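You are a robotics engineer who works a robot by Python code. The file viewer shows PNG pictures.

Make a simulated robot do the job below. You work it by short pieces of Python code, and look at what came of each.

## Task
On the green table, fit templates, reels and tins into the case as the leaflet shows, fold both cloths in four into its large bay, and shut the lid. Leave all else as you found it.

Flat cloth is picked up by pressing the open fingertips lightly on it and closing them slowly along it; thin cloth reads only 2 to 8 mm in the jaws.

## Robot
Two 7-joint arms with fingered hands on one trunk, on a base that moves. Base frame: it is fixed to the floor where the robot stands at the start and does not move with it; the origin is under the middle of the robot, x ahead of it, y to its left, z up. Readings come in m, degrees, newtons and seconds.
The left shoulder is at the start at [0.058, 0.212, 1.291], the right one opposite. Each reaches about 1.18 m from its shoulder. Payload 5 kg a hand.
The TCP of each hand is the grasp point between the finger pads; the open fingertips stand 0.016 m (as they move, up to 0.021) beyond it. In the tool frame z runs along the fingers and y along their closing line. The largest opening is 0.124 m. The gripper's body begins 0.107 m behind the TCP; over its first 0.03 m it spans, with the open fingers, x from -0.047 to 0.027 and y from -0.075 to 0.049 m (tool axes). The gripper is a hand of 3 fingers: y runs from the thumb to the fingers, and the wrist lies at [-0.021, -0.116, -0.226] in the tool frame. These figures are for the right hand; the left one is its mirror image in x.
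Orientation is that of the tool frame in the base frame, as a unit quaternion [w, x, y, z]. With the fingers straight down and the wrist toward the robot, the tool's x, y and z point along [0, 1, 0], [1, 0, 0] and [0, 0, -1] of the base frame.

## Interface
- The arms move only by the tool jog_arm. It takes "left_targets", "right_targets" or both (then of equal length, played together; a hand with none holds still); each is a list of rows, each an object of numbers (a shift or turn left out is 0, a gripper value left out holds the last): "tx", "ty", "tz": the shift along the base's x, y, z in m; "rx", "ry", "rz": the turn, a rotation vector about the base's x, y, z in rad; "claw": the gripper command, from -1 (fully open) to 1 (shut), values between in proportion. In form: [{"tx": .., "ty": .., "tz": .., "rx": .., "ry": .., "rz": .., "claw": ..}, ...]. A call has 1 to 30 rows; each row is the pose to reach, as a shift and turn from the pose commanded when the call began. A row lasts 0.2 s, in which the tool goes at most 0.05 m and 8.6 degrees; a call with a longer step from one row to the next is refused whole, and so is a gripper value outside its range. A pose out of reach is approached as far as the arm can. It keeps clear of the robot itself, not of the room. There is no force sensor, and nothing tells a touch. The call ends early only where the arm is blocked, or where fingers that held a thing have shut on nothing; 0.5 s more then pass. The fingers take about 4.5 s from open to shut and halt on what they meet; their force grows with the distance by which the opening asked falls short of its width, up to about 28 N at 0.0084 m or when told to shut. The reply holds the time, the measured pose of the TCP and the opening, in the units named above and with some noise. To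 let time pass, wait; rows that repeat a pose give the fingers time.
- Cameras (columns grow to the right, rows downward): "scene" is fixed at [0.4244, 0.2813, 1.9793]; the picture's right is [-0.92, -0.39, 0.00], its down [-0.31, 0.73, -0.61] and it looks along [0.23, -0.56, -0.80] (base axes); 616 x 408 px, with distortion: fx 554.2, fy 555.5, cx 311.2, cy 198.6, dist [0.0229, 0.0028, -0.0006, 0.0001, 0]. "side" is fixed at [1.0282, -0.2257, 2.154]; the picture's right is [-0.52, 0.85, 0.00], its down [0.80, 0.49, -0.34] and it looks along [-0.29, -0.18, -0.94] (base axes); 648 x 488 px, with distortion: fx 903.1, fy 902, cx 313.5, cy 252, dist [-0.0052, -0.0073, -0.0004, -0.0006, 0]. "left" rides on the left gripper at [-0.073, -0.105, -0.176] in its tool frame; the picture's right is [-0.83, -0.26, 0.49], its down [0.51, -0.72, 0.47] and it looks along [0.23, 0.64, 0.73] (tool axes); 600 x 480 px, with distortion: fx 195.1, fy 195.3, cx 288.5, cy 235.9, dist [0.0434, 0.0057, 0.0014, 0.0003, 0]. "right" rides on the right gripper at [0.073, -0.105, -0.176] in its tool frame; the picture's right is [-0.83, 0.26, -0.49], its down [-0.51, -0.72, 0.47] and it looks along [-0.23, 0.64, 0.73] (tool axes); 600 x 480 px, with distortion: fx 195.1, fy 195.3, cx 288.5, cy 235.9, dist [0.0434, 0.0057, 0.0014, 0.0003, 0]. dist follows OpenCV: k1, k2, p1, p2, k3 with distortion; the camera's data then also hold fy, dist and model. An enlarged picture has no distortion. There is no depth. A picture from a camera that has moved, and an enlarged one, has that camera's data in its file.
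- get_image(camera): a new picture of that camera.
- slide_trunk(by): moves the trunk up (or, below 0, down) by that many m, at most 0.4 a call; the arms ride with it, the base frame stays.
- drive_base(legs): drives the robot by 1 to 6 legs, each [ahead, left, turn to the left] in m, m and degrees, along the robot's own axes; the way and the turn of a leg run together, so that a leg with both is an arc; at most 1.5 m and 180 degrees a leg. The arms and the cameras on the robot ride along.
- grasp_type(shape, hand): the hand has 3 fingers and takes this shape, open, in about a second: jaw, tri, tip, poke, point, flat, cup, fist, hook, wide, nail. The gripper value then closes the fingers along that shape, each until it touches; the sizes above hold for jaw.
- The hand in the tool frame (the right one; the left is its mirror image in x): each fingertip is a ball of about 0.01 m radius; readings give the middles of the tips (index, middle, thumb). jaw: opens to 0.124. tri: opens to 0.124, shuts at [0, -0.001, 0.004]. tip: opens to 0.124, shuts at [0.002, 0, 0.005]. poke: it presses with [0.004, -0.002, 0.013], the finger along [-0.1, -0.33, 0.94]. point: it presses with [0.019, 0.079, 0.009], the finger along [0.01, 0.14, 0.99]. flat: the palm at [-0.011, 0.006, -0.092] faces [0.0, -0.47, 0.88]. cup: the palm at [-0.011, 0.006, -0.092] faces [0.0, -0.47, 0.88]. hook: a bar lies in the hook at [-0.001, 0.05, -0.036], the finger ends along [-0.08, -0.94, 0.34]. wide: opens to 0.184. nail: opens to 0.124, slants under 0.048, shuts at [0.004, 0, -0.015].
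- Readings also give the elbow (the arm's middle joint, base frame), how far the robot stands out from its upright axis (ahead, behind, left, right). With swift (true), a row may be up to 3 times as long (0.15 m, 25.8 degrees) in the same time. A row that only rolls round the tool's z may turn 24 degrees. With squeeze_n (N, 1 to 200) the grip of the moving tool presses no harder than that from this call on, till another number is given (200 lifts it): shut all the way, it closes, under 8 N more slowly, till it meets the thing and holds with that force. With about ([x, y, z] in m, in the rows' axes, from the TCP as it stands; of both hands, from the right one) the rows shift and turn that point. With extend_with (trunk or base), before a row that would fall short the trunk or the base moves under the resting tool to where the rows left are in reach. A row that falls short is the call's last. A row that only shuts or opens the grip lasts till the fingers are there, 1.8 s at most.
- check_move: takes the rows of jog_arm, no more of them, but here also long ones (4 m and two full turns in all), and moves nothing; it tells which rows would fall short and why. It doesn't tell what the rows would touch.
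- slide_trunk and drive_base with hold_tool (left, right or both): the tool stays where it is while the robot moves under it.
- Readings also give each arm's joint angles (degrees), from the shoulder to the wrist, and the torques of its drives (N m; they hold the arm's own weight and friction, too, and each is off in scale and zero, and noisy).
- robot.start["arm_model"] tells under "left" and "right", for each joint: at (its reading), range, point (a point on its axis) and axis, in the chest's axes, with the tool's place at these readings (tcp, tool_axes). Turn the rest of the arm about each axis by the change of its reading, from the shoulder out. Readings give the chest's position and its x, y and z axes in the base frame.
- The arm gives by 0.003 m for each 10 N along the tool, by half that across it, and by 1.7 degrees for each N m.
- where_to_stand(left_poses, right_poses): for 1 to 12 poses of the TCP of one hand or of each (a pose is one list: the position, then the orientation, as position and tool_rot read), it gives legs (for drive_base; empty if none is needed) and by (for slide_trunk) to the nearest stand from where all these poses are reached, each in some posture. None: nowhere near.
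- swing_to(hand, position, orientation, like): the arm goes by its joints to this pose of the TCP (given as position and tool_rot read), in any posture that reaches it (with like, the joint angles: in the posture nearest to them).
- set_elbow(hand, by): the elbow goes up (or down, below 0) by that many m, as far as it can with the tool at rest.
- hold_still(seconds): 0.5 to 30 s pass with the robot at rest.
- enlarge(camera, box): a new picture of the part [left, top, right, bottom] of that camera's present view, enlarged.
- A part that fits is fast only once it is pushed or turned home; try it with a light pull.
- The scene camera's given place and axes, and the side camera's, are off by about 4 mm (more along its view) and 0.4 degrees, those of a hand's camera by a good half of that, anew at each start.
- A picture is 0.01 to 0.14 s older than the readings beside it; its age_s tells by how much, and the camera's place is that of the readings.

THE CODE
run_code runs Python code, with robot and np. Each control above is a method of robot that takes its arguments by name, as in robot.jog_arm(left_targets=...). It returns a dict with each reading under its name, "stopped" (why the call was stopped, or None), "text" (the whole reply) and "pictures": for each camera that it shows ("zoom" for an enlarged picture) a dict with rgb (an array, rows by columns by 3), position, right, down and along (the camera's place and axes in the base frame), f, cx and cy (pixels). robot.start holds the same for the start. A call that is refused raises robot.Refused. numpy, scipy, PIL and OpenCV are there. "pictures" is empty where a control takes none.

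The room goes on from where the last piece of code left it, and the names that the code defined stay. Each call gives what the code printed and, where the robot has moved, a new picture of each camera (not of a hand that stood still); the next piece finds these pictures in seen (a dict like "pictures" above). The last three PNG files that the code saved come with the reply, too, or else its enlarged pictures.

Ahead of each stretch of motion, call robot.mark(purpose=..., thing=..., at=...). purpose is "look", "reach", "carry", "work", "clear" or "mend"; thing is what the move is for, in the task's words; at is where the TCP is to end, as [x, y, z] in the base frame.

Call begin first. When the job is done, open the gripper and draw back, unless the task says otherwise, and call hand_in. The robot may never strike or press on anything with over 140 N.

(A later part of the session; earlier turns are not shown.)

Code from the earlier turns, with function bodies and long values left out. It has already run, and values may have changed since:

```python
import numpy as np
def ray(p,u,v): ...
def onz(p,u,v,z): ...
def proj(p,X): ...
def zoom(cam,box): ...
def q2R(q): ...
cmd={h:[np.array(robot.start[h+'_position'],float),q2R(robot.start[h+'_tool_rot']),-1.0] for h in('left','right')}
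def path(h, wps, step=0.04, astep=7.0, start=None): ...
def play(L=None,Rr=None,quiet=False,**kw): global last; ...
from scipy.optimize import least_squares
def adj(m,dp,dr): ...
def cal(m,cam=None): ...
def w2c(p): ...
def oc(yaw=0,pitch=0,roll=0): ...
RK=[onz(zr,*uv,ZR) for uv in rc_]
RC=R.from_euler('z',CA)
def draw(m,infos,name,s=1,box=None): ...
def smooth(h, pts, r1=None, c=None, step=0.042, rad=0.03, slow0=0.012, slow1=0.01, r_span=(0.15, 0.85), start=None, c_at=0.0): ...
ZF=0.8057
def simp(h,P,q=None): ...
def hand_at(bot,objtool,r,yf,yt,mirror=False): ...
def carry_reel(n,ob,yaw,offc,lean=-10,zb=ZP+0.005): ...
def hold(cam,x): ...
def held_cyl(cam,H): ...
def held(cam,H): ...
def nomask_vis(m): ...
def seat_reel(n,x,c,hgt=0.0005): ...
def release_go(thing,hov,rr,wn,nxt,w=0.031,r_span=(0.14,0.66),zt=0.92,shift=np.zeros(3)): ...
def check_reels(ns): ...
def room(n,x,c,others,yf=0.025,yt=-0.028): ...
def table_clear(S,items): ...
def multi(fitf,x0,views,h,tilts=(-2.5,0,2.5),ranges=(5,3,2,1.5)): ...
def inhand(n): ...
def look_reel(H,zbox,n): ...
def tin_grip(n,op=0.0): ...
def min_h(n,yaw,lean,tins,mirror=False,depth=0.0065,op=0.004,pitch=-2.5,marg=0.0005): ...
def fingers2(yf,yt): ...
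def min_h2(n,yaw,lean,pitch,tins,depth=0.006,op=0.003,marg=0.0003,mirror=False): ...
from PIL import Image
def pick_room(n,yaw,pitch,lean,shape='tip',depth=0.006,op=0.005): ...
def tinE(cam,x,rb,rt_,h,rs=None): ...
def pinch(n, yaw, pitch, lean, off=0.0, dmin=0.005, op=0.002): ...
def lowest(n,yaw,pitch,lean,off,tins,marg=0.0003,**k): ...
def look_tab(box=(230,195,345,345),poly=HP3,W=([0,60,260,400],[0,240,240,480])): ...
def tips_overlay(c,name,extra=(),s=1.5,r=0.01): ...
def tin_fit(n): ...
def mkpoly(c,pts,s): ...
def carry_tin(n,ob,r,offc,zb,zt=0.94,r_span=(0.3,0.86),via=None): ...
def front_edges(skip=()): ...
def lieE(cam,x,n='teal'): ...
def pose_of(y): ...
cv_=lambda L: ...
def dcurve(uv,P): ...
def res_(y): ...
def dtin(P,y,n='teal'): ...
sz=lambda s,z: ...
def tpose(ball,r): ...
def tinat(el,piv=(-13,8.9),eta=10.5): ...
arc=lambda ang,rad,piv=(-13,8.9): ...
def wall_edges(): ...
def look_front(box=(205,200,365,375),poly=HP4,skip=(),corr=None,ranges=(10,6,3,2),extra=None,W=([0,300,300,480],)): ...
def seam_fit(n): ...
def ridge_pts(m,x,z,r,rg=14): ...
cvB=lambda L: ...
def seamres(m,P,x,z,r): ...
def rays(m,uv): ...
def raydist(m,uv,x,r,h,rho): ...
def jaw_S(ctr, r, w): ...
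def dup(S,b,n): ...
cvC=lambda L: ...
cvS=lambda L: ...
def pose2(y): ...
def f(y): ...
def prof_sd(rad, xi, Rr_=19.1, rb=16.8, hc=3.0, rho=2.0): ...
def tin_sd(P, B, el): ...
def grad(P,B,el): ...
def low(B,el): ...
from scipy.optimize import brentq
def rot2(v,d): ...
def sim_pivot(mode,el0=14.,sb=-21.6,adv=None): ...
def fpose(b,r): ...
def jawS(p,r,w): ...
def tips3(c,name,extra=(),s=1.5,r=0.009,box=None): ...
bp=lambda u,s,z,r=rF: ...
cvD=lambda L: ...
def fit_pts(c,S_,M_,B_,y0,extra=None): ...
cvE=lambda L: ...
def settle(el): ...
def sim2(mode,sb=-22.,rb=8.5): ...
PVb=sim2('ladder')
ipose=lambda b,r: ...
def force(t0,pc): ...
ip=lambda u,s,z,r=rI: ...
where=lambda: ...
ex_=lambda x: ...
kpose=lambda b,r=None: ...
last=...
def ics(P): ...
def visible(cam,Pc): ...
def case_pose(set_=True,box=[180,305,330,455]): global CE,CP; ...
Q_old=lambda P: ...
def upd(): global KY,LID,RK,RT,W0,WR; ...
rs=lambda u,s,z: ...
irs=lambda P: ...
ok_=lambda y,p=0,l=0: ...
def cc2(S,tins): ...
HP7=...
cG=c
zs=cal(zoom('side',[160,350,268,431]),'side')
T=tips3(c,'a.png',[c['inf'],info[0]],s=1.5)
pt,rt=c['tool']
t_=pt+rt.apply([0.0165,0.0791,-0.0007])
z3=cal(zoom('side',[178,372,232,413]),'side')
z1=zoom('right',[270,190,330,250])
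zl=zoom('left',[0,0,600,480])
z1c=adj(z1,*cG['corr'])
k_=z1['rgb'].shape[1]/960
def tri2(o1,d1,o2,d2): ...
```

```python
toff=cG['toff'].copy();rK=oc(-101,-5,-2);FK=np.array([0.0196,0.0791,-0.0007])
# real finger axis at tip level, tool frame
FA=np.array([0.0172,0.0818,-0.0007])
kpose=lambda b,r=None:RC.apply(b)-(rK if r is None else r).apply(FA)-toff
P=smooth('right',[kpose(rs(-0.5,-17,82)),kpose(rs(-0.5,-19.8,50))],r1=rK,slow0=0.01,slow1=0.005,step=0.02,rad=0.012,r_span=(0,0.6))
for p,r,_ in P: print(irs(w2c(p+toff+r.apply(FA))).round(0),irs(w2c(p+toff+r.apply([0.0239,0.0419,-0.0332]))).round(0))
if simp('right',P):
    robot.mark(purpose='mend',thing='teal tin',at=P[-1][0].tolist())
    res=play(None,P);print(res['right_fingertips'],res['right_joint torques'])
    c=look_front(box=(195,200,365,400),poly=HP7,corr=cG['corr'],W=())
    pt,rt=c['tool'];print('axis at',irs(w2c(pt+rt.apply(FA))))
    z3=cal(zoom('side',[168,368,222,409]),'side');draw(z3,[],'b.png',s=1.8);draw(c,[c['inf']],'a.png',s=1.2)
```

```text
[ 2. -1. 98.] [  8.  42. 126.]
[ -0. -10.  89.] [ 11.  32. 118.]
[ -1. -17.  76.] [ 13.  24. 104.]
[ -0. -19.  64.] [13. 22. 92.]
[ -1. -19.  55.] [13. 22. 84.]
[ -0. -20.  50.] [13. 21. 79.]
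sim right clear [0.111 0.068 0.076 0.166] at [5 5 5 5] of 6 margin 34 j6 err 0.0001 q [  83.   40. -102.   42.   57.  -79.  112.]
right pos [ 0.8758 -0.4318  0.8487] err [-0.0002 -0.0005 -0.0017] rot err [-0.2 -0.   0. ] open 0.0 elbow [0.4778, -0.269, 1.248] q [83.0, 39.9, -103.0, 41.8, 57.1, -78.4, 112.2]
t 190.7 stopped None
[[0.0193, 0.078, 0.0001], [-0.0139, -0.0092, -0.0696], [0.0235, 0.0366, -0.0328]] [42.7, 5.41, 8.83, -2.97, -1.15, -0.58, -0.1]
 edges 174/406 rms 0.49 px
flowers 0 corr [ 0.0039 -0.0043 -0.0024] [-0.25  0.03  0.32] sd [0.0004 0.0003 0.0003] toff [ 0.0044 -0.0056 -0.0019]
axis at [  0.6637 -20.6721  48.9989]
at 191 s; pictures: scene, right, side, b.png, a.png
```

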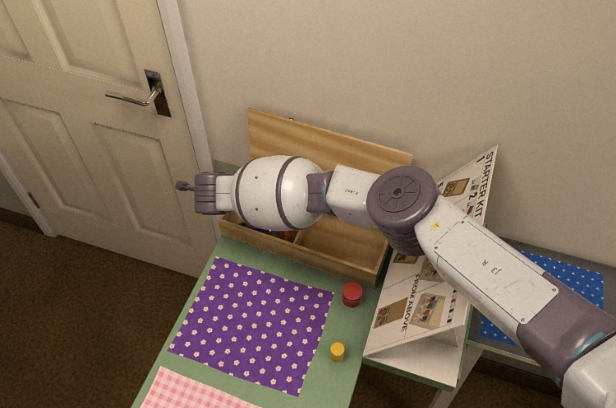

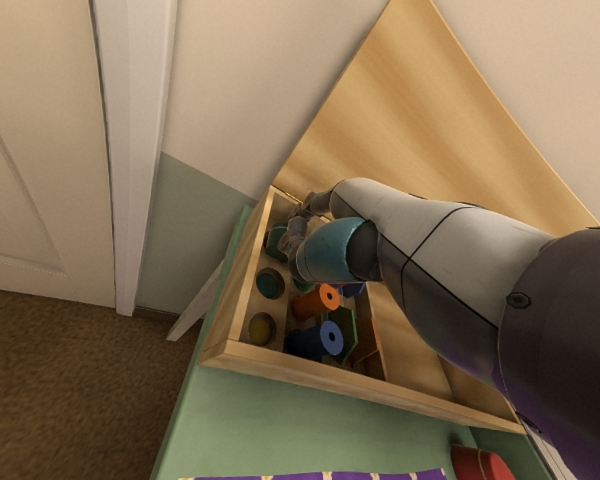

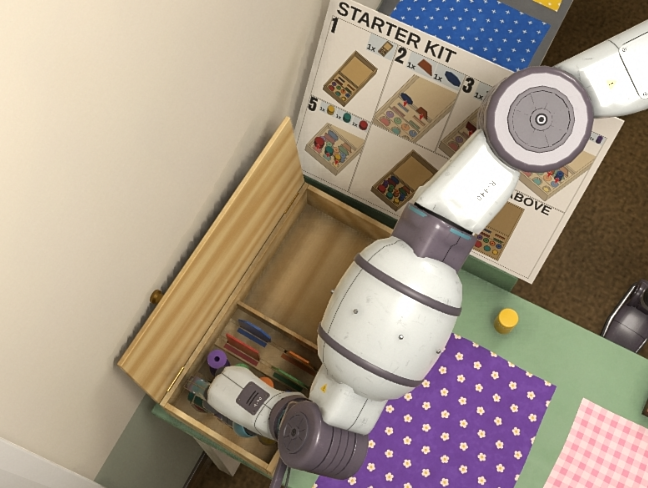

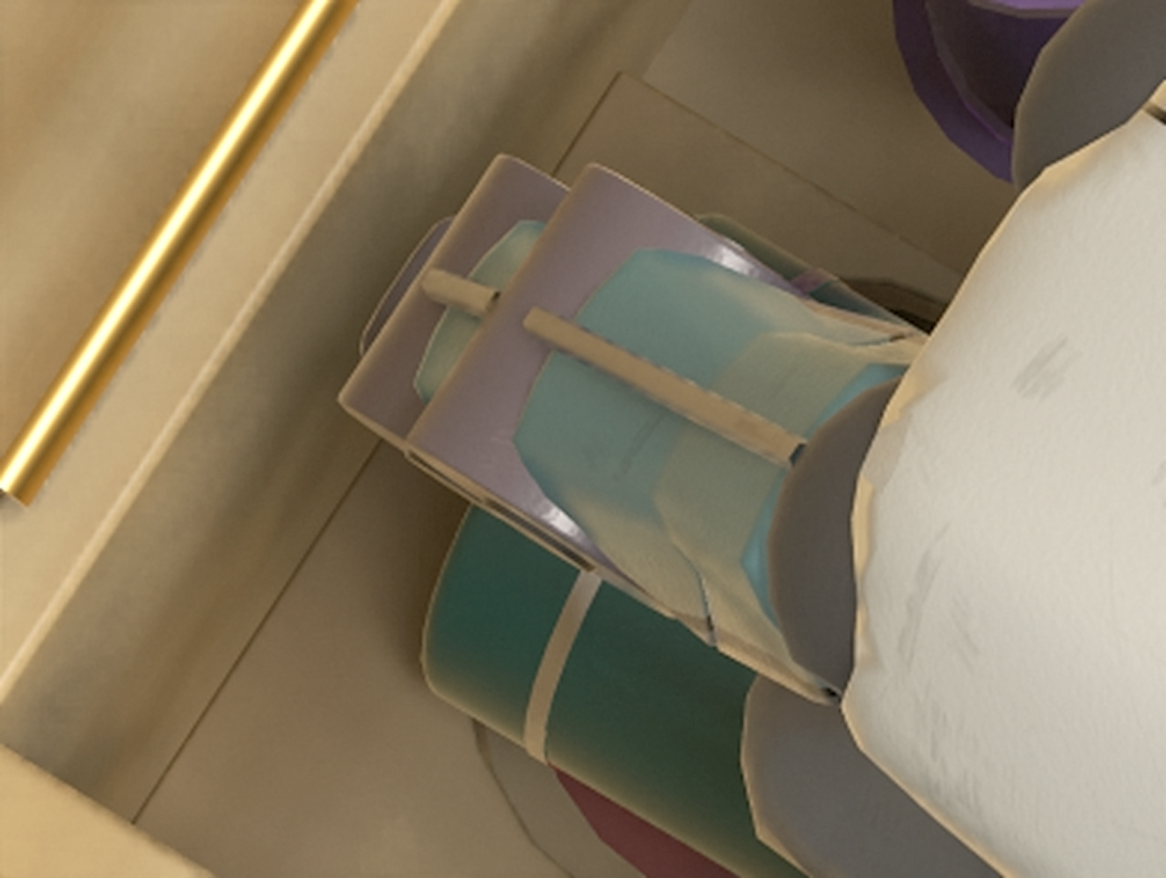

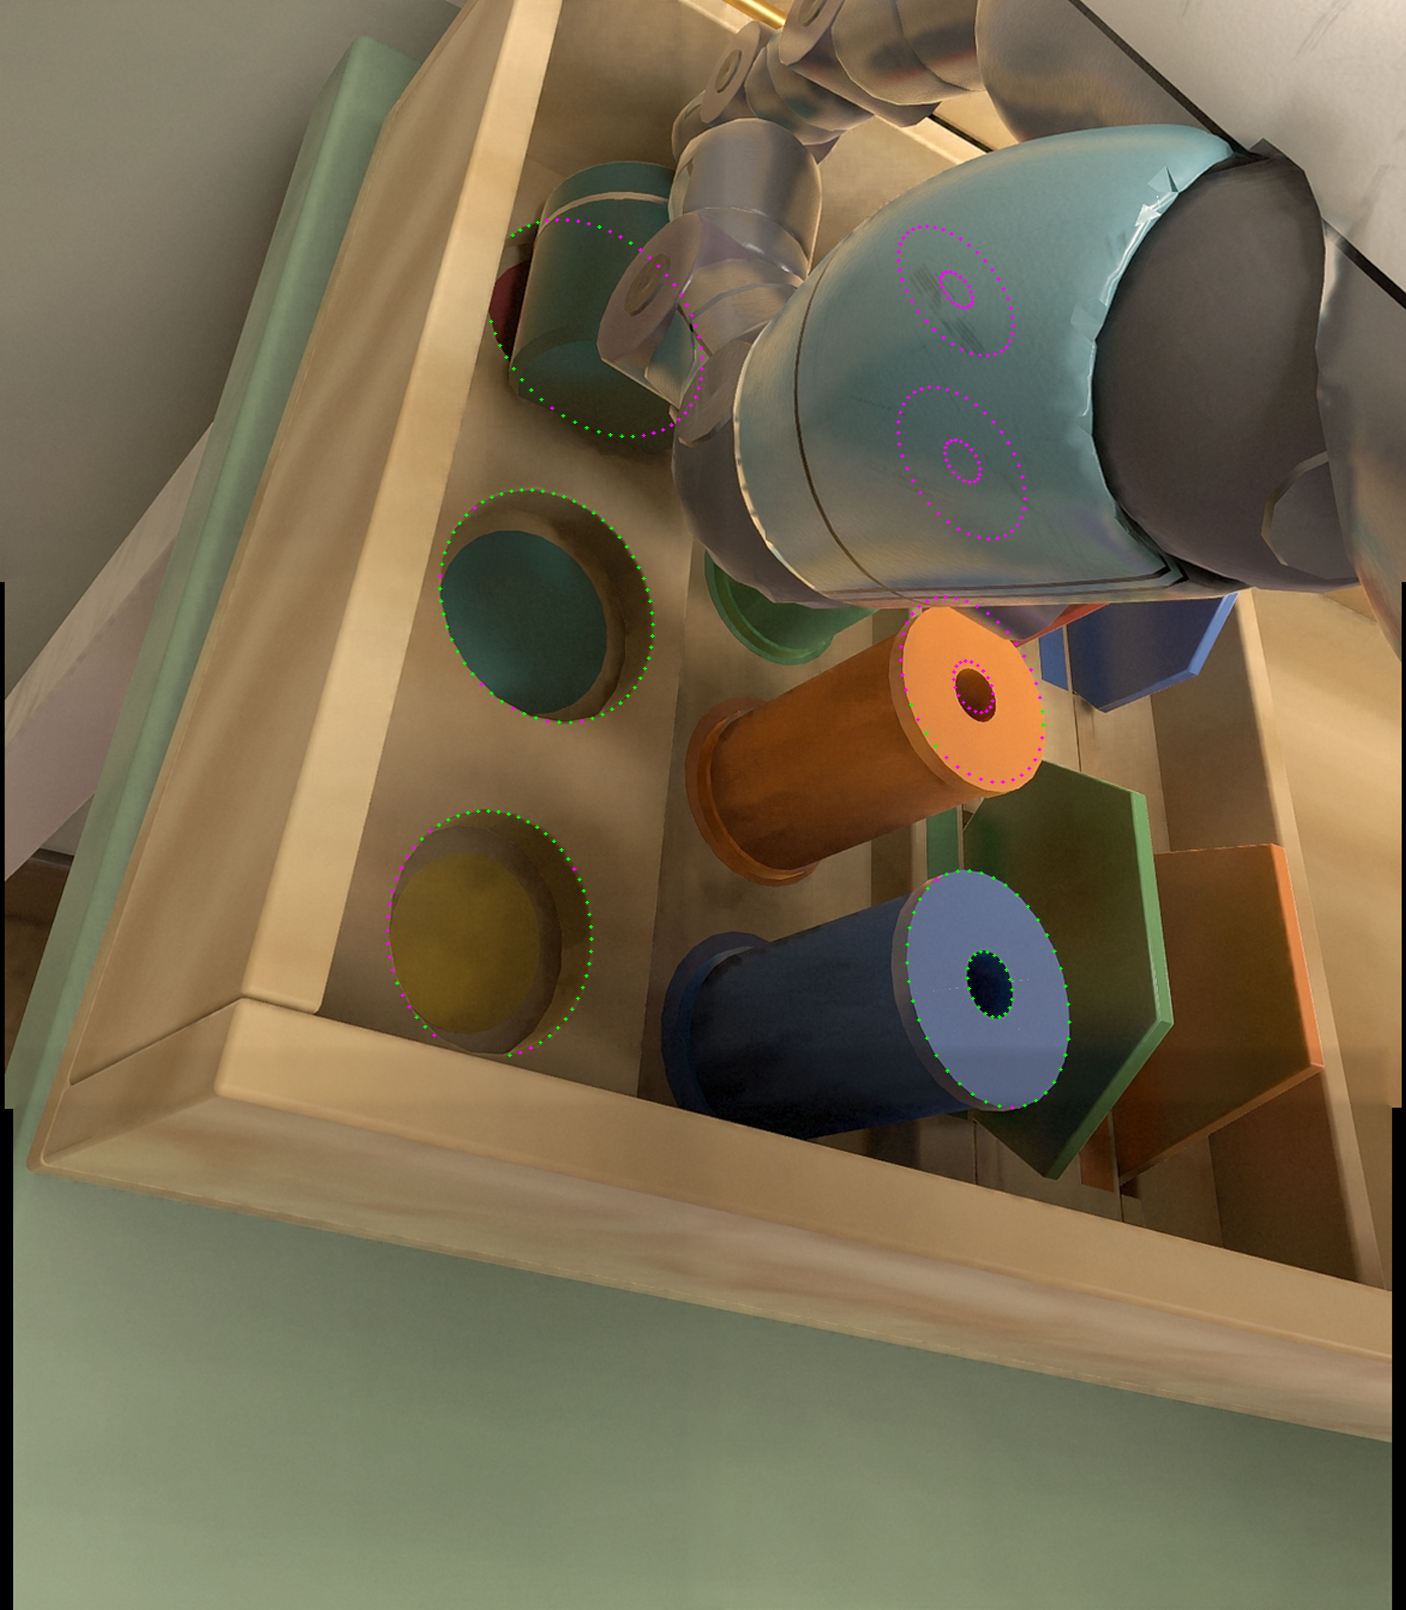

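```python
for nm,px,zz in(('nail',(400,275),(42,47)),('DIP',(420,277),(64,68))):
    print(nm,[irs(w2c(onz(z3,px[0]/1.8,px[1]/1.8,ZF+z*1e-3))).round(1).tolist() for z in zz])
t0=np.array(last['right_joint torques']);bnow=np.array([0.5,-19.7,48.2]);pN=cmd['right'][0].copy();pM=np.array(last['right_position'])
kp=lambda u,s,z:pN+RC.apply(RK.apply((np.array([u,s,z])-bnow)*1e-3))
where=lambda:(bnow+RK.inv().apply(RC.inv().apply(np.array(last['right_position'])-pM+q2R(last['right_tool_rot']).apply(last['right_fingertips'][0])-rK.apply([0.0193,0.078,0.0001])))*1e3).round(1)
print(where())
P=path('right',[dict(p=kp(-0.4,-20.2,41.0),n=3)])
robot.mark(purpose='mend',thing='teal tin',at=P[-1][0].tolist())
res=play(None,P);print(res['right_fingertips'],where());force(t0,RC.apply(rs(0,-18,38)))
z3=cal(zoom('side',[168,368,222,409]),'side');draw(z3,[],'b.png',s=1.8)
```

```text
nail [[-2.1, -29.7, 42.0], [-1.5, -28.5, 47.0]]
DIP [[-0.2, -23.3, 64.0], [0.3, -22.4, 68.0]]
[  0.5 -19.7  48.5]
right pos [ 0.8742 -0.4325  0.8434] err [-0.0009 -0.0007  0.0002] rot err [-0.6  0.   0. ] open 0.0 elbow [0.478, -0.2672, 1.2443] q [82.4, 39.6, -103.0, 41.2, 56.6, -78.0, 112.5]
t 191.5 stopped None
[[0.0197, 0.0811, -0.0001], [-0.0139, -0.0092, -0.0696], [0.0235, 0.0366, -0.0328]] [ -1.1 -23.4  44.3]
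force on hand (u,v,z) [ 0.7 -0.4  3. ] res [ 0.8  0.4 -0.7 -0.1  0.2  0.  -0.1]
at 192 s; pictures: scene, right, side, b.png
```

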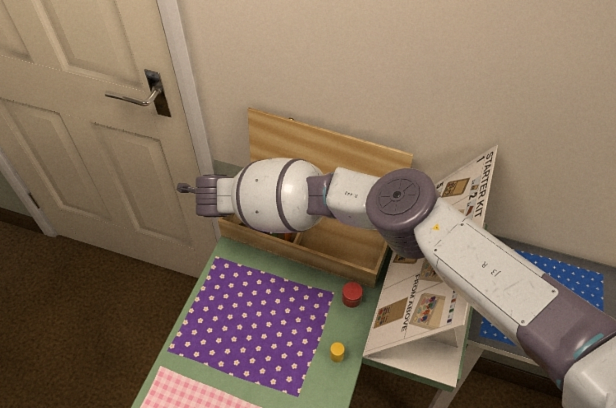

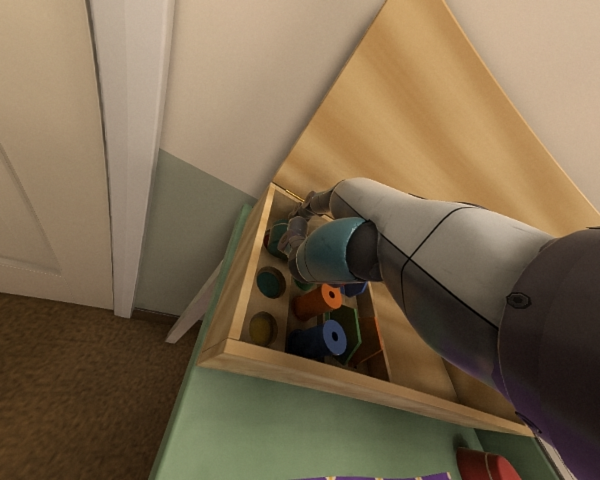

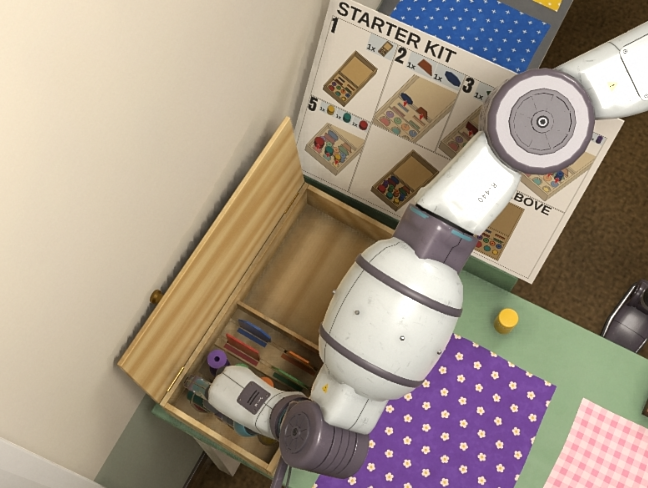

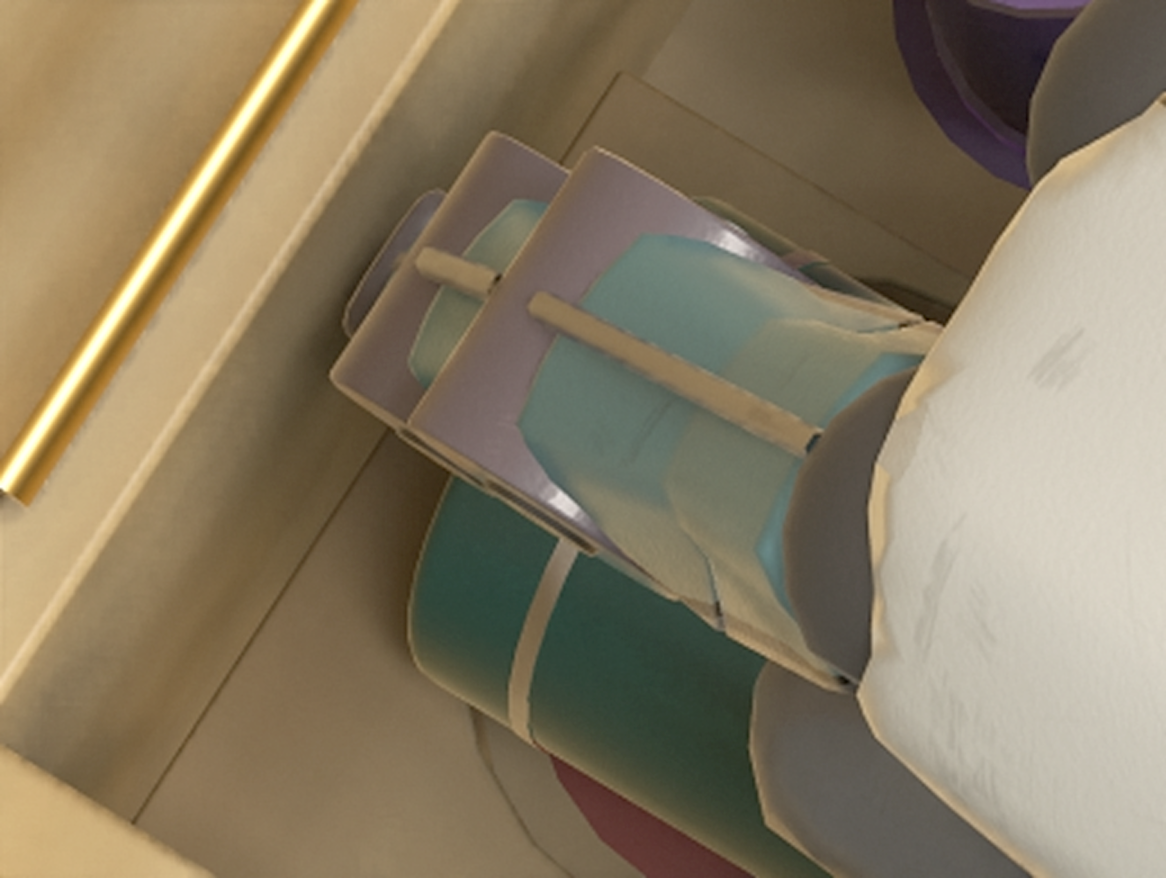

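```python
def lead(el): return np.array([np.interp(el,[0,30,55],[7.3,4.3,2.3]),-np.interp(el,[0,30,55],[3.6,2.8,1.8])])
bl=lambda el:PVb[int(el),3:5]+[-0.8,-0.5]+lead(el)
P=[[kp(-0.3,-17.8,40.8),rK,-1.0]]+[[kp(0,*bl(e)),rK,-1.0] for e in(0,3,7,11,15,20)]
print([bl(e).round(1) for e in(0,3,7,11,15,20,30,40,50,56)])
robot.mark(purpose='mend',thing='teal tin',at=P[-1][0].tolist())
res=play(None,P);print(res['right_fingertips'],where());force(t0,RC.apply(rs(0,-10,48)))
z3=cal(zoom('side',[168,368,222,409]),'side');draw(z3,[],'b.png',s=1.8)
z1=zoom('right',[240,205,330,277]);Image.fromarray((255*(z1['rgb']/255.)**0.6).astype(np.uint8)).resize((1200,960),Image.LANCZOS).save('/tmp/z1.png')
```

```text
[array([-15.5,  40.7]), array([-14.2,  42.8]), array([-12.4,  45.3]), array([-10.5,  47.6]), array([-8.4, 49.8]), array([-5.7, 52.1]), array([-0.2, 55.7]), array([ 5.6, 58.1]), array([11. , 59.4]), array([13.7, 59.4])]
right pos [ 0.8754 -0.4176  0.8526] err [ 0.0001 -0.0002 -0.0018] rot err [-0.2 -0.1  0. ] open 0.119 elbow [0.4759, -0.2717, 1.251] q [83.4, 40.4, -102.5, 44.6, 56.3, -80.0, 113.8]
t 193.3 stopped None
[[0.0175, 0.0766, -0.0001], [-0.0139, -0.0092, -0.0696], [0.0235, 0.0366, -0.0328]] [-1.2 -3.8 52.5]
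force on hand (u,v,z) [ 0.2 -0.6 -0.1] res [-0.1  0.   0.9 -0.2  0.   0.   0. ]
at 193 s; pictures: scene, right, side, b.png, z1.png
```

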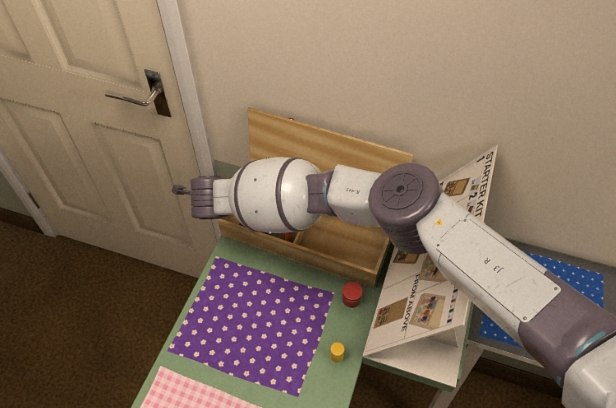

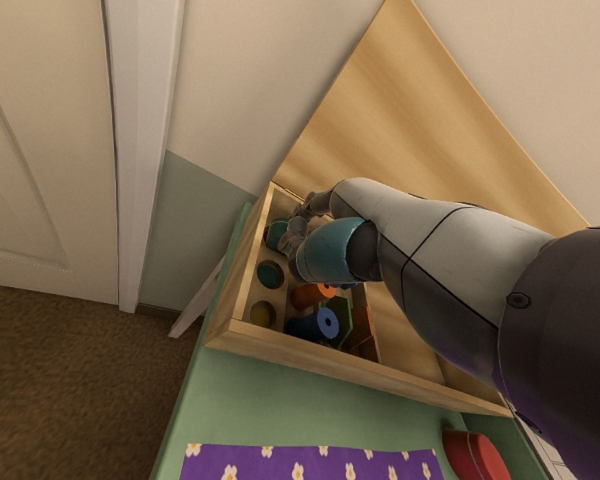

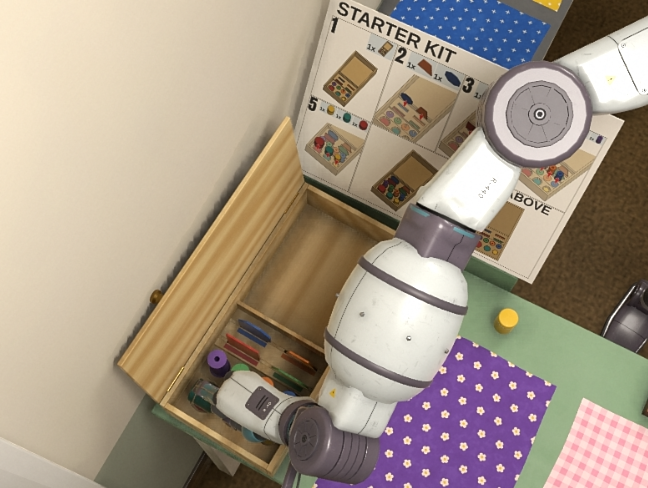

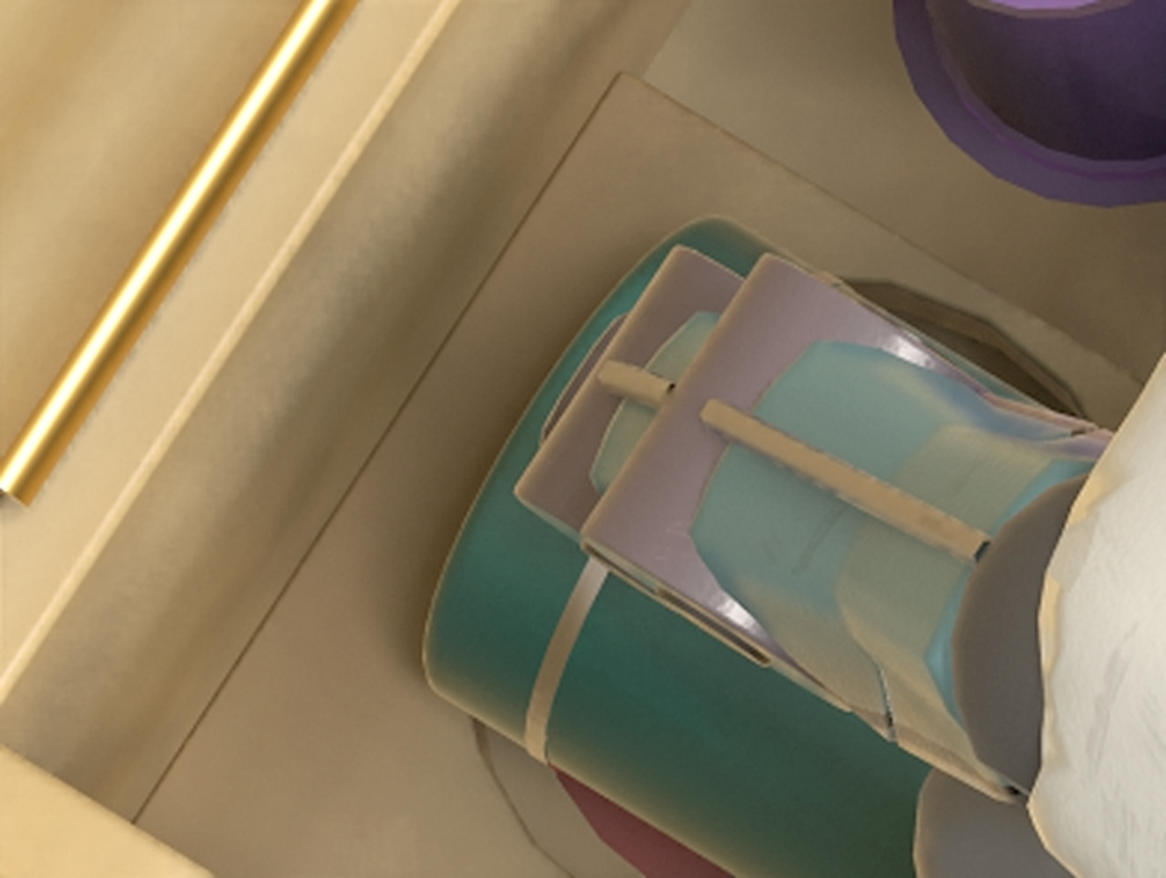

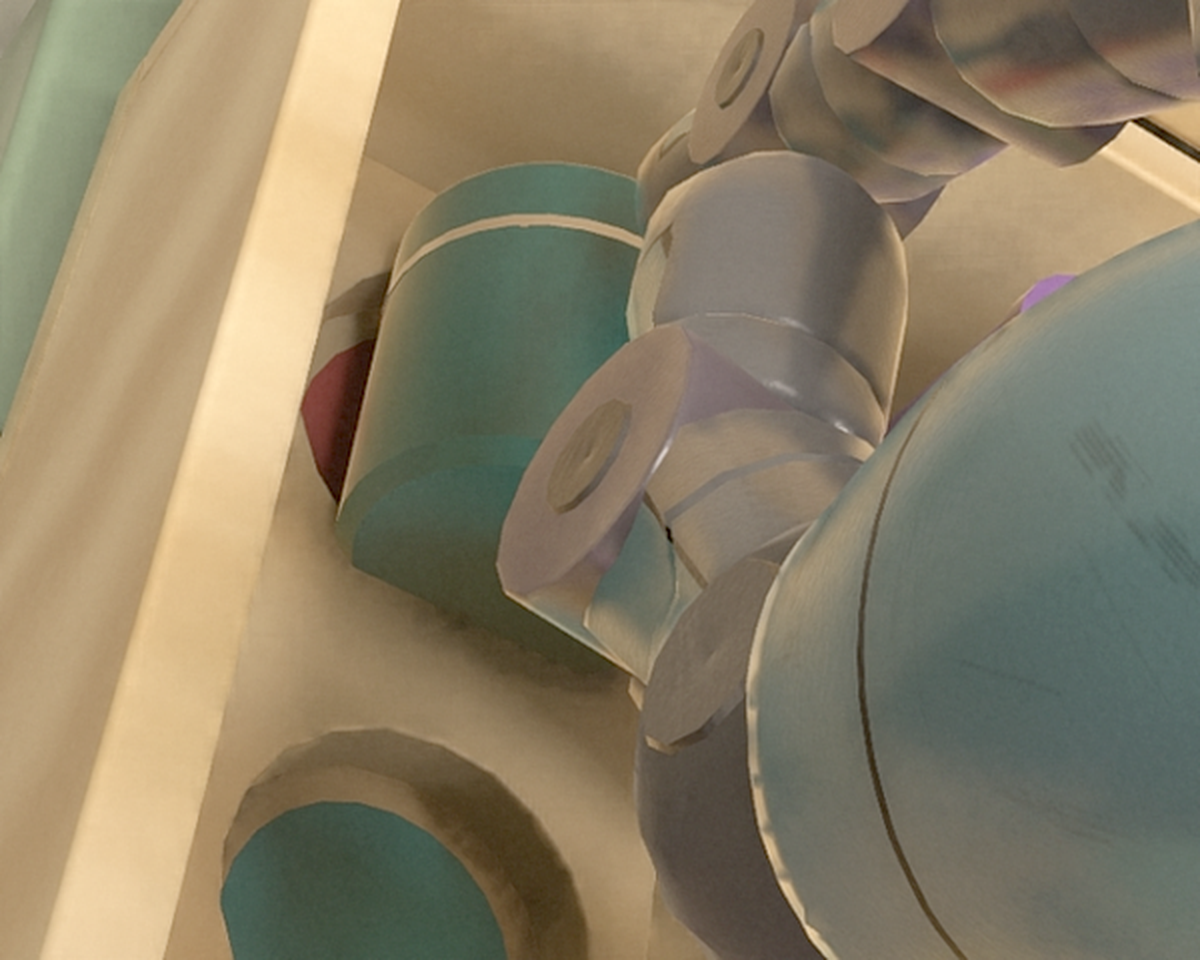

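```python
RIM=np.c_[np.linspace(0,20,21),np.full(21,23.3),np.full(21,8.9)]
def settle(el):
    z=-low(np.array([0,0.]),el);s_=brentq(lambda s_:tin_sd(RIM,np.array([s_,z]),el).min()-0.05,-8,29 if el>8 else 26);return np.array([s_,z])
def sim3(sb,rb=9.8,mu=0.35,mode='ladder'):
    B=settle(0.);b=np.array([sb,38.2+rb]);out=[];ph=np.arctan(mu)
    for el in np.arange(0,89,1.):
        e=np.radians(el);g=np.array([np.sin(e),np.cos(e)]);cp=b-rb*g;ax=np.array([-np.cos(e),np.sin(e)]);com=B+21*ax
        fl=min((B-16.8*g,B+3*ax-19.1*g),key=lambda p:p[1]);d1=np.array([np.sin(ph),np.cos(ph)]);d2=np.array([-np.cos(e+ph),np.sin(e+ph)]);pv=RIM[0,1:]
        # unit finger force at angle a from straight down; weight 0.15 of it
        def bal(a):
            F=np.array([np.sin(a),-np.cos(a)]);n=np.linalg.solve(np.c_[d1,d2],-F-[0,-0.15]);cr=lambda r,f:r[0]*f[1]-r[1]*f[0]
            return cr(cp,F)+cr(com,[0,-0.15])+n[0]*cr(fl,d1)+n[1]*cr(pv,d2),n
        try: a=brentq(lambda a:bal(a)[0],-1.2,1.2);n=bal(a)[1]
        except Exception: a=np.nan;n=[np.nan]*2
        out.append((el,*B,*b,(cp-B)@ax,np.degrees(a),np.tan(a+e),n[1],com[0]-fl[0]))
        B1=settle(el+1);e1=np.radians(el+1);g1=np.array([np.sin(e1),np.cos(e1)]);xi=(cp-B)@ax+rb*np.radians(1);b=B1+xi*np.array([-np.cos(e1),np.sin(e1)])+(19.1+rb)*g1;B=B1
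    return np.array(out)
print('el B | ball | xi | force angle | mu finger | rim load | com-floor')
PT_=sim3(17.0);print(PT_[::5].round(2))
```

```text
el B | ball | xi | force angle | mu finger | rim load | com-floor
[[  0.    23.25  19.1   17.    48.     6.25  18.29   0.33   0.66 -18.  ]
 [  5.    24.11  18.77  19.55  48.18   7.11  13.43   0.33   0.59 -16.27]
 [ 10.    24.9   18.29  22.08  48.13   7.96   8.51   0.33   0.52 -14.41]
 [ 15.    25.6   17.67  24.56  47.87   8.82   3.5    0.33   0.45 -12.44]
 [ 20.    26.17  16.92  26.96  47.39   9.67  -1.67   0.33   0.37 -10.38]
 [ 25.    26.58  16.04  29.25  46.68  10.53  -7.1    0.32   0.29  -8.24]
 [ 30.    26.79  15.04  31.38  45.76  11.38 -12.94   0.31   0.18  -6.04]
 [ 35.    26.76  13.93  33.31  44.62  12.24 -19.49   0.28   0.06  -3.79]
 [ 40.    26.57  12.87  35.11  43.42  13.09 -16.75   0.43   0.12  -5.29]
 [ 45.    26.21  11.88  36.78  42.18  13.95 -23.87   0.39  -0.04  -2.97]
 [ 50.    25.49  10.8   38.11  40.71  14.8  -33.24   0.3   -0.3   -0.63]
 [ 55.    24.26   9.64  38.96  39.04  15.66 -48.59   0.11  -0.77   1.72]
 [ 60.    22.33   8.4   39.11  37.15  16.51    nan    nan    nan   4.05]
 [ 65.    19.32   7.1   38.17  35.05  17.37  30.08 -11.26   1.91   6.35]
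 [ 70.    14.49   5.75  35.41  32.75  18.22   1.99   3.08   1.21   8.6 ]
 [ 75.     6.93   4.35  29.91  30.26  19.08  -9.91   2.15   0.82  10.79]
 [ 80.     5.1    2.92  30.1   27.57  19.93 -14.07   2.24   0.81  12.9 ]
 [ 85.     4.73   1.46  31.71  24.69  20.79 -17.88   2.37   0.85  14.91]]
at 193 s; pictures: none, as the robot has not moved
```

```python
ptG,rtG=cG['tool'];X,e=tri2(*ray(z1c,(272+.5)*600/960-.5,(565+.5)*479/960-.5),*ray(zs,783/1.8,722/1.8));ip_=rtG.inv().apply(X-ptG);print('thumb IP cap',(ip_*1e3).round(1),e)
THS=np.array([[0.0235,0.0366,-0.0328,0.011],[ip_[0]-0.009,ip_[1],ip_[2],0.014],[ip_[0]-0.015,ip_[1]-0.028,ip_[2]-0.02,0.018],[-0.014,-0.009,-0.0696,0.011],[-0.017,0.02,-0.045,0.013]])
FA0=np.array([0.0152,0.0803,0.0])   # free position of the finger's axis
pNow=cmd['right'][0].copy();bNow=np.array([-1.2,-3.8,52.5])
def kp2(u,s,z,pitch):
    r=oc(-101,pitch,-2);return [pNow+RC.apply(RK.apply((np.array([u,s,z])-bNow)*1e-3))+rK.apply(FA0)-r.apply(FA0),r,-1.0]
def tail(el,Fn=2.0):
    b=PT_[int(el),3:5];a=np.radians(np.interp(el,[0,30,50,90],[18,-13,-28,-28]));Fh,Fv=Fn*np.sin(a),Fn*np.cos(a)
    return kp2(-0.4,b[0]+2.7*Fh+1.0*Fv,b[1]-2.5-(1.0*Fh+1.1*Fv),np.interp(el,[0,50,90],[-6,-16,-16]))
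for el in(0,25,50,60):
    p,r,_=tail(el);S=np.c_[w2c(p+toff+r.apply(THS[:,:3])),THS[:,3]];print(el,cc2(S,[]),irs(S[:3,:3]).round(0).tolist())
P=[kp2(-0.6,8,52,-5),kp2(-0.4,15,49,-6),kp2(-0.4,16.8,45.5,-6),kp2(-0.4,18.6,43.8,-6)]+[tail(e) for e in(0,5,10,15,20,25)]
if simp('right',P+[tail(55)]):
    robot.mark(purpose='mend',thing='teal tin',at=P[-1][0].tolist())
    res=play(None,P);print(res['right_fingertips'],where());force(t0,RC.apply(rs(0,25,38)))
    z3=cal(zoom('side',[175,372,247,426]),'side');draw(z3,[],'b.png',s=1.8)
    z1=zoom('right',[240,205,330,277]);Image.fromarray((255*(z1['rgb']/255.)**0.6).astype(np.uint8)).resize((1200,960),Image.LANCZOS).save('/tmp/z1.png')
```

```text
thumb IP cap [ 38.8  20.8 -41.9] 0.0028727475716934362
0 (np.float64(0.009599279548652436), 'far') [[14.0, 65.0, 71.0], [23.0, 81.0, 78.0], [22.0, 111.0, 96.0]]
25 (np.float64(0.005469246971963134), 'far') [[14.0, 77.0, 66.0], [23.0, 93.0, 72.0], [23.0, 125.0, 87.0]]
50 (np.float64(-0.0066182972628711974), 'left') [[15.0, 86.0, 57.0], [24.0, 103.0, 61.0], [23.0, 135.0, 73.0]]
60 (np.float64(-0.0103192000568408), 'left') [[15.0, 87.0, 53.0], [24.0, 104.0, 58.0], [23.0, 136.0, 69.0]]
sim right clear [0.136 0.061 0.102 0.112] at [ 0 10  0 10] of 11 margin 30 j6 err 0.0001 q [  81.   34. -107.   43.   50.  -85.  122.]
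right pos [ 0.8752 -0.3841  0.8357] err [-0.0002  0.0001 -0.0001] rot err [-0.7  0.1 -0. ] open 0.0 elbow [0.489, -0.2481, 1.2349] q [81.9, 36.8, -104.2, 45.3, 51.6, -84.1, 119.7]
t 195.8 stopped None
[[0.0192, 0.0778, 0.0], [-0.0139, -0.0092, -0.0696], [0.0235, 0.0366, -0.0328]] [ 0.7 29.5 44.4]
force on hand (u,v,z) [ 0.6 -0.5  2.7] res [ 0.3 -0.2 -0.2 -0.4  0.1  0.   0.1]
at 197 s; pictures: scene, right, side, b.png, z1.png
```

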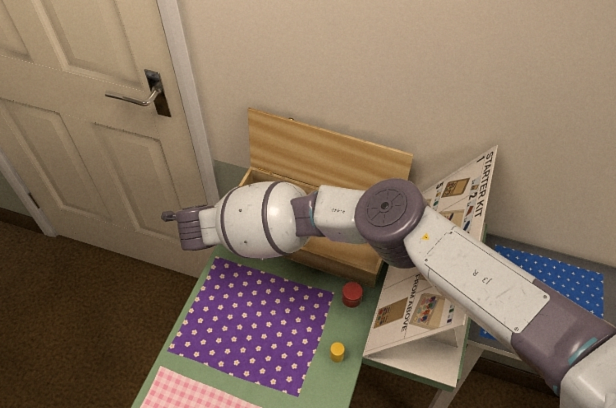

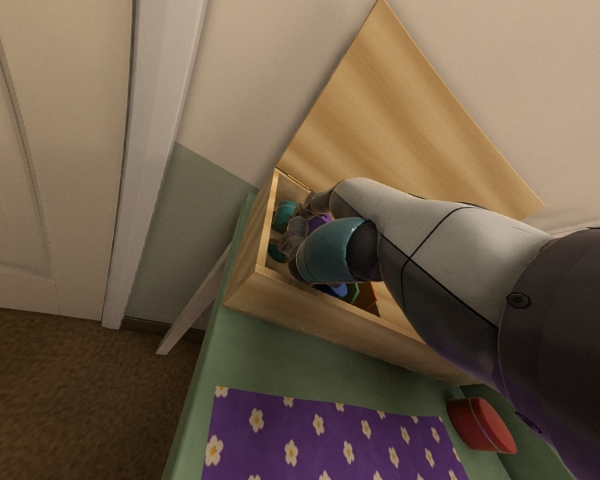

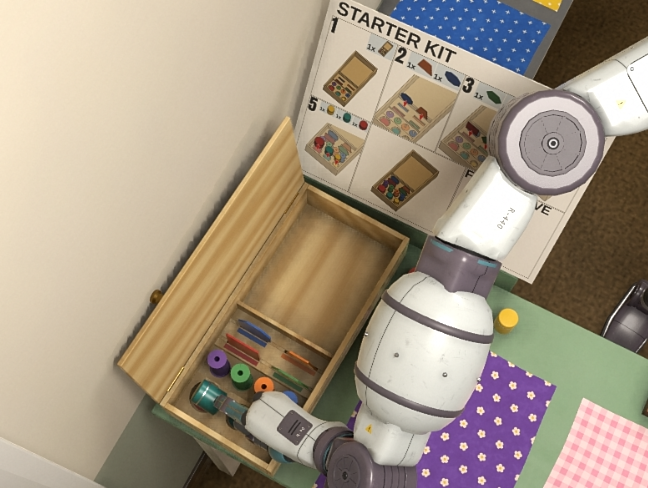

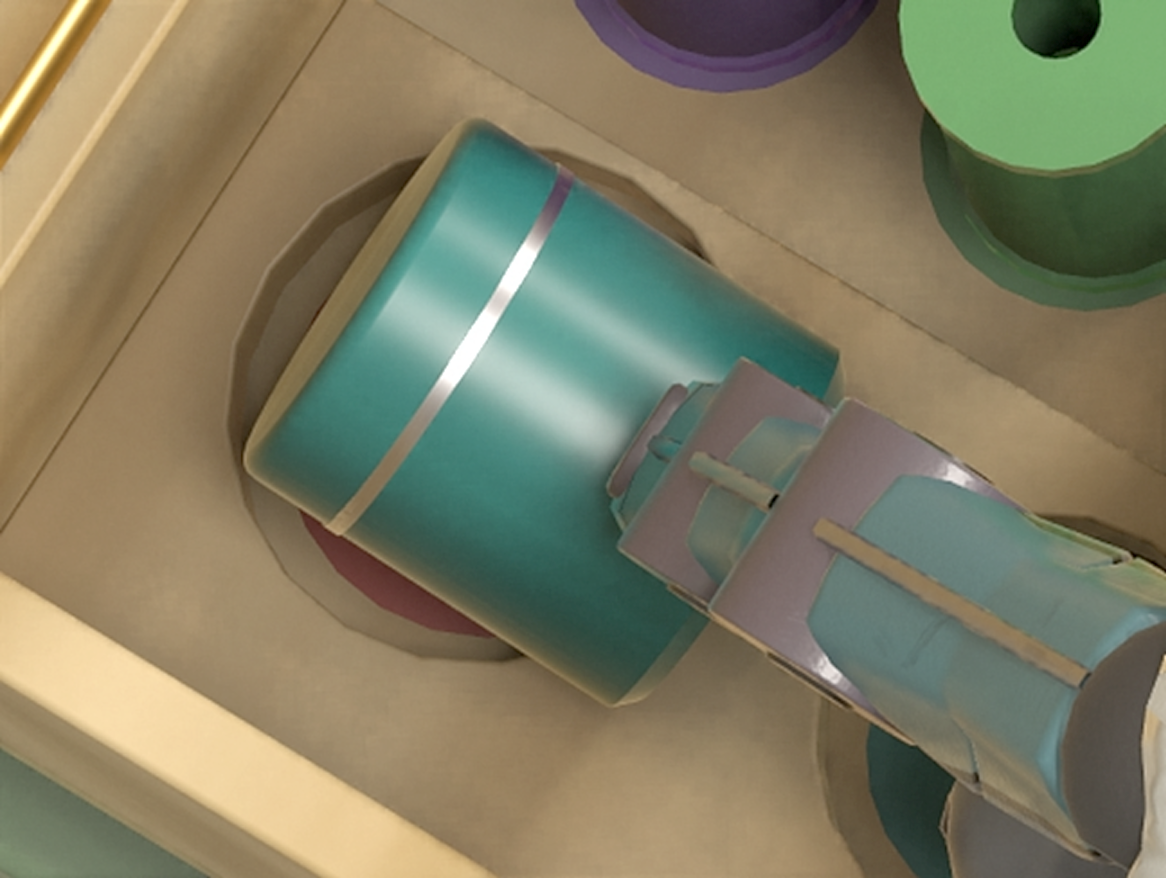

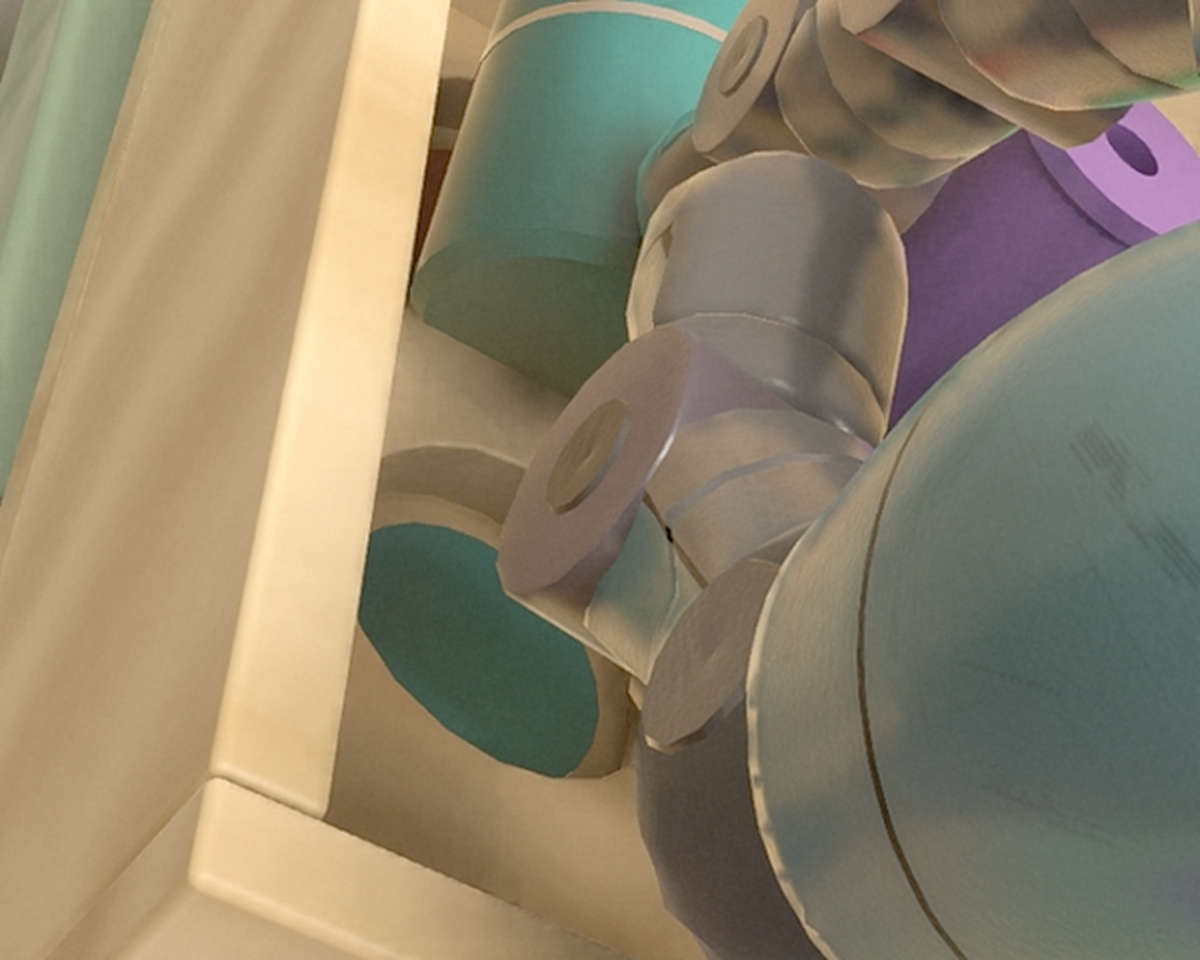

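```python
def sfit(z3,S_,M_,y0,s_=1.8):
    cv=lambda L:(np.array(L,float)+0.5)/s_-0.5
    f=lambda y:np.r_[raydist(z3,cv(S_),pose2(y),0.0191,0.042,0.002),seamres(z3,cv(M_),pose2(y),0.0319,0.0194),(low(irs(pose2(y)[:3])[1:],np.degrees(y[4]))-0.0)/0.5]
    s=least_squares(f,y0,x_scale=np.r_[[0.001]*3,0.02,0.02],diff_step=1e-5);y=s.x;print('centre',irs(y[:3]).round(1),'base',irs(pose2(y)[:3]).round(1),np.degrees(y[3:5]).round(1),'rms',s.fun.std().round(2));return y
YH=sfit(z3,[(250,440),(300,345),(360,255),(440,150),(520,140),(650,222),(800,325),(280,495),(430,592),(590,695)],[(345,520),(400,445),(460,360),(520,270),(560,190)],np.r_[rs(0,7,24),np.radians(-92),0.35])
Bh=irs(pose2(YH)[:3])[1:];e=YH[4];b=where()[1:]+[0,2.5];print('xi',(b-Bh)@[-np.cos(e),np.sin(e)],'eta',(b-Bh)@[np.sin(e),np.cos(e)],'nail',irs(w2c(onz(z3,645/1.8,440/1.8,ZF+0.044))))
```

```text
centre [-0.3  8.1 23.4] base [-0.2 28.3 17.5] [-93.   16.4] rms 0.77
xi 7.1499453219926545 eta 28.575448335441624 nail [-0.4281 21.0947 44.    ]
at 197 s; pictures: none, as the robot has not moved
```

```python
RIM[:,1]=25.6
def settle(el):
    z=-low(np.array([0,0.]),el);s_=brentq(lambda s_:tin_sd(RIM,np.array([s_,z]),el).min()-0.05,-8,31 if el>8 else 28);return np.array([s_,z])
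def ballat(el,xi0=7.2,el0=16.4,rb=9.6):
    B=settle(el);e=np.radians(el);xi=xi0+rb*np.radians(el-el0)*1.15;return B+xi*np.array([-np.cos(e),np.sin(e)])+(19.1+rb)*np.array([np.sin(e),np.cos(e)])
def tail(el,Fn=2.2):
    b=ballat(el);a=np.radians(np.interp(el,[0,30,50,90],[18,-10,-28,-28]));Fh,Fv=Fn*np.sin(a),Fn*np.cos(a)
    return kp2(-0.6,b[0]+max(-1.0,2.0*Fh+0.6*Fv),b[1]-2.5-(0.6*Fh+1.0*Fv),np.interp(el,[16,45,90],[-11,-4,-4]))
print([ballat(e).round(1).tolist() for e in(16.4,25,35,45,55,60)])
P=[tail(e) for e in(20,25,30,35,40,45,49,53,57)]
for p,r,_ in P[::2]: S=np.c_[w2c(p+toff+r.apply(THS[:,:3])),THS[:,3]];print(cc2(S,[]),irs(w2c(p+toff+r.apply(FA0))).round(1))
robot.mark(purpose='mend',thing='teal tin',at=P[-1][0].tolist())
res=play(None,P);print(res['right_fingertips'],where());force(t0,RC.apply(rs(0,35,33)))
z3=cal(zoom('side',[175,372,247,426]),'side');draw(z3,[],'b.png',s=1.8)
z1=zoom('right',[240,185,330,257]);Image.fromarray((255*(z1['rgb']/255.)**0.6).astype(np.uint8)).resize((1200,960),Image.LANCZOS).save('/tmp/z1.png')
```

```text
[[29.3, 47.0], [33.0, 45.8], [36.7, 43.6], [39.8, 41.2], [41.7, 38.1], [41.7, 36.3]]
(np.float64(0.006096589734296788), 'far') [-2.2 31.8 42.6]
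(np.float64(0.006934684175517505), 'far') [-2.2 35.2 41. ]
(np.float64(0.007439259150258426), 'far') [-2.2 37.8 38.9]
(np.float64(0.007082758052833897), 'far') [-2.2 39.6 36.8]
(np.float64(0.0057191937965444025), 'far') [-2.2 40.6 34.2]
right pos [ 0.875  -0.3731  0.8354] err [-0.0002 -0.0005 -0.0014] rot err [-0.4  0.2  0.1] open 0.119 elbow [0.4811, -0.2639, 1.2439] q [82.7, 39.2, -102.6, 47.6, 56.6, -81.7, 117.6]
t 200.0 stopped None
[[0.0194, 0.076, 0.0], [-0.0139, -0.0092, -0.0696], [0.0235, 0.0366, -0.0328]] [ 1.2 40.9 34. ]
force on hand (u,v,z) [ 0.5 -0.3 -0.3] res [-0.2  0.   0.9 -0.2  0.  -0.  -0. ]
at 200 s; pictures: scene, right, side, b.png, z1.png
```

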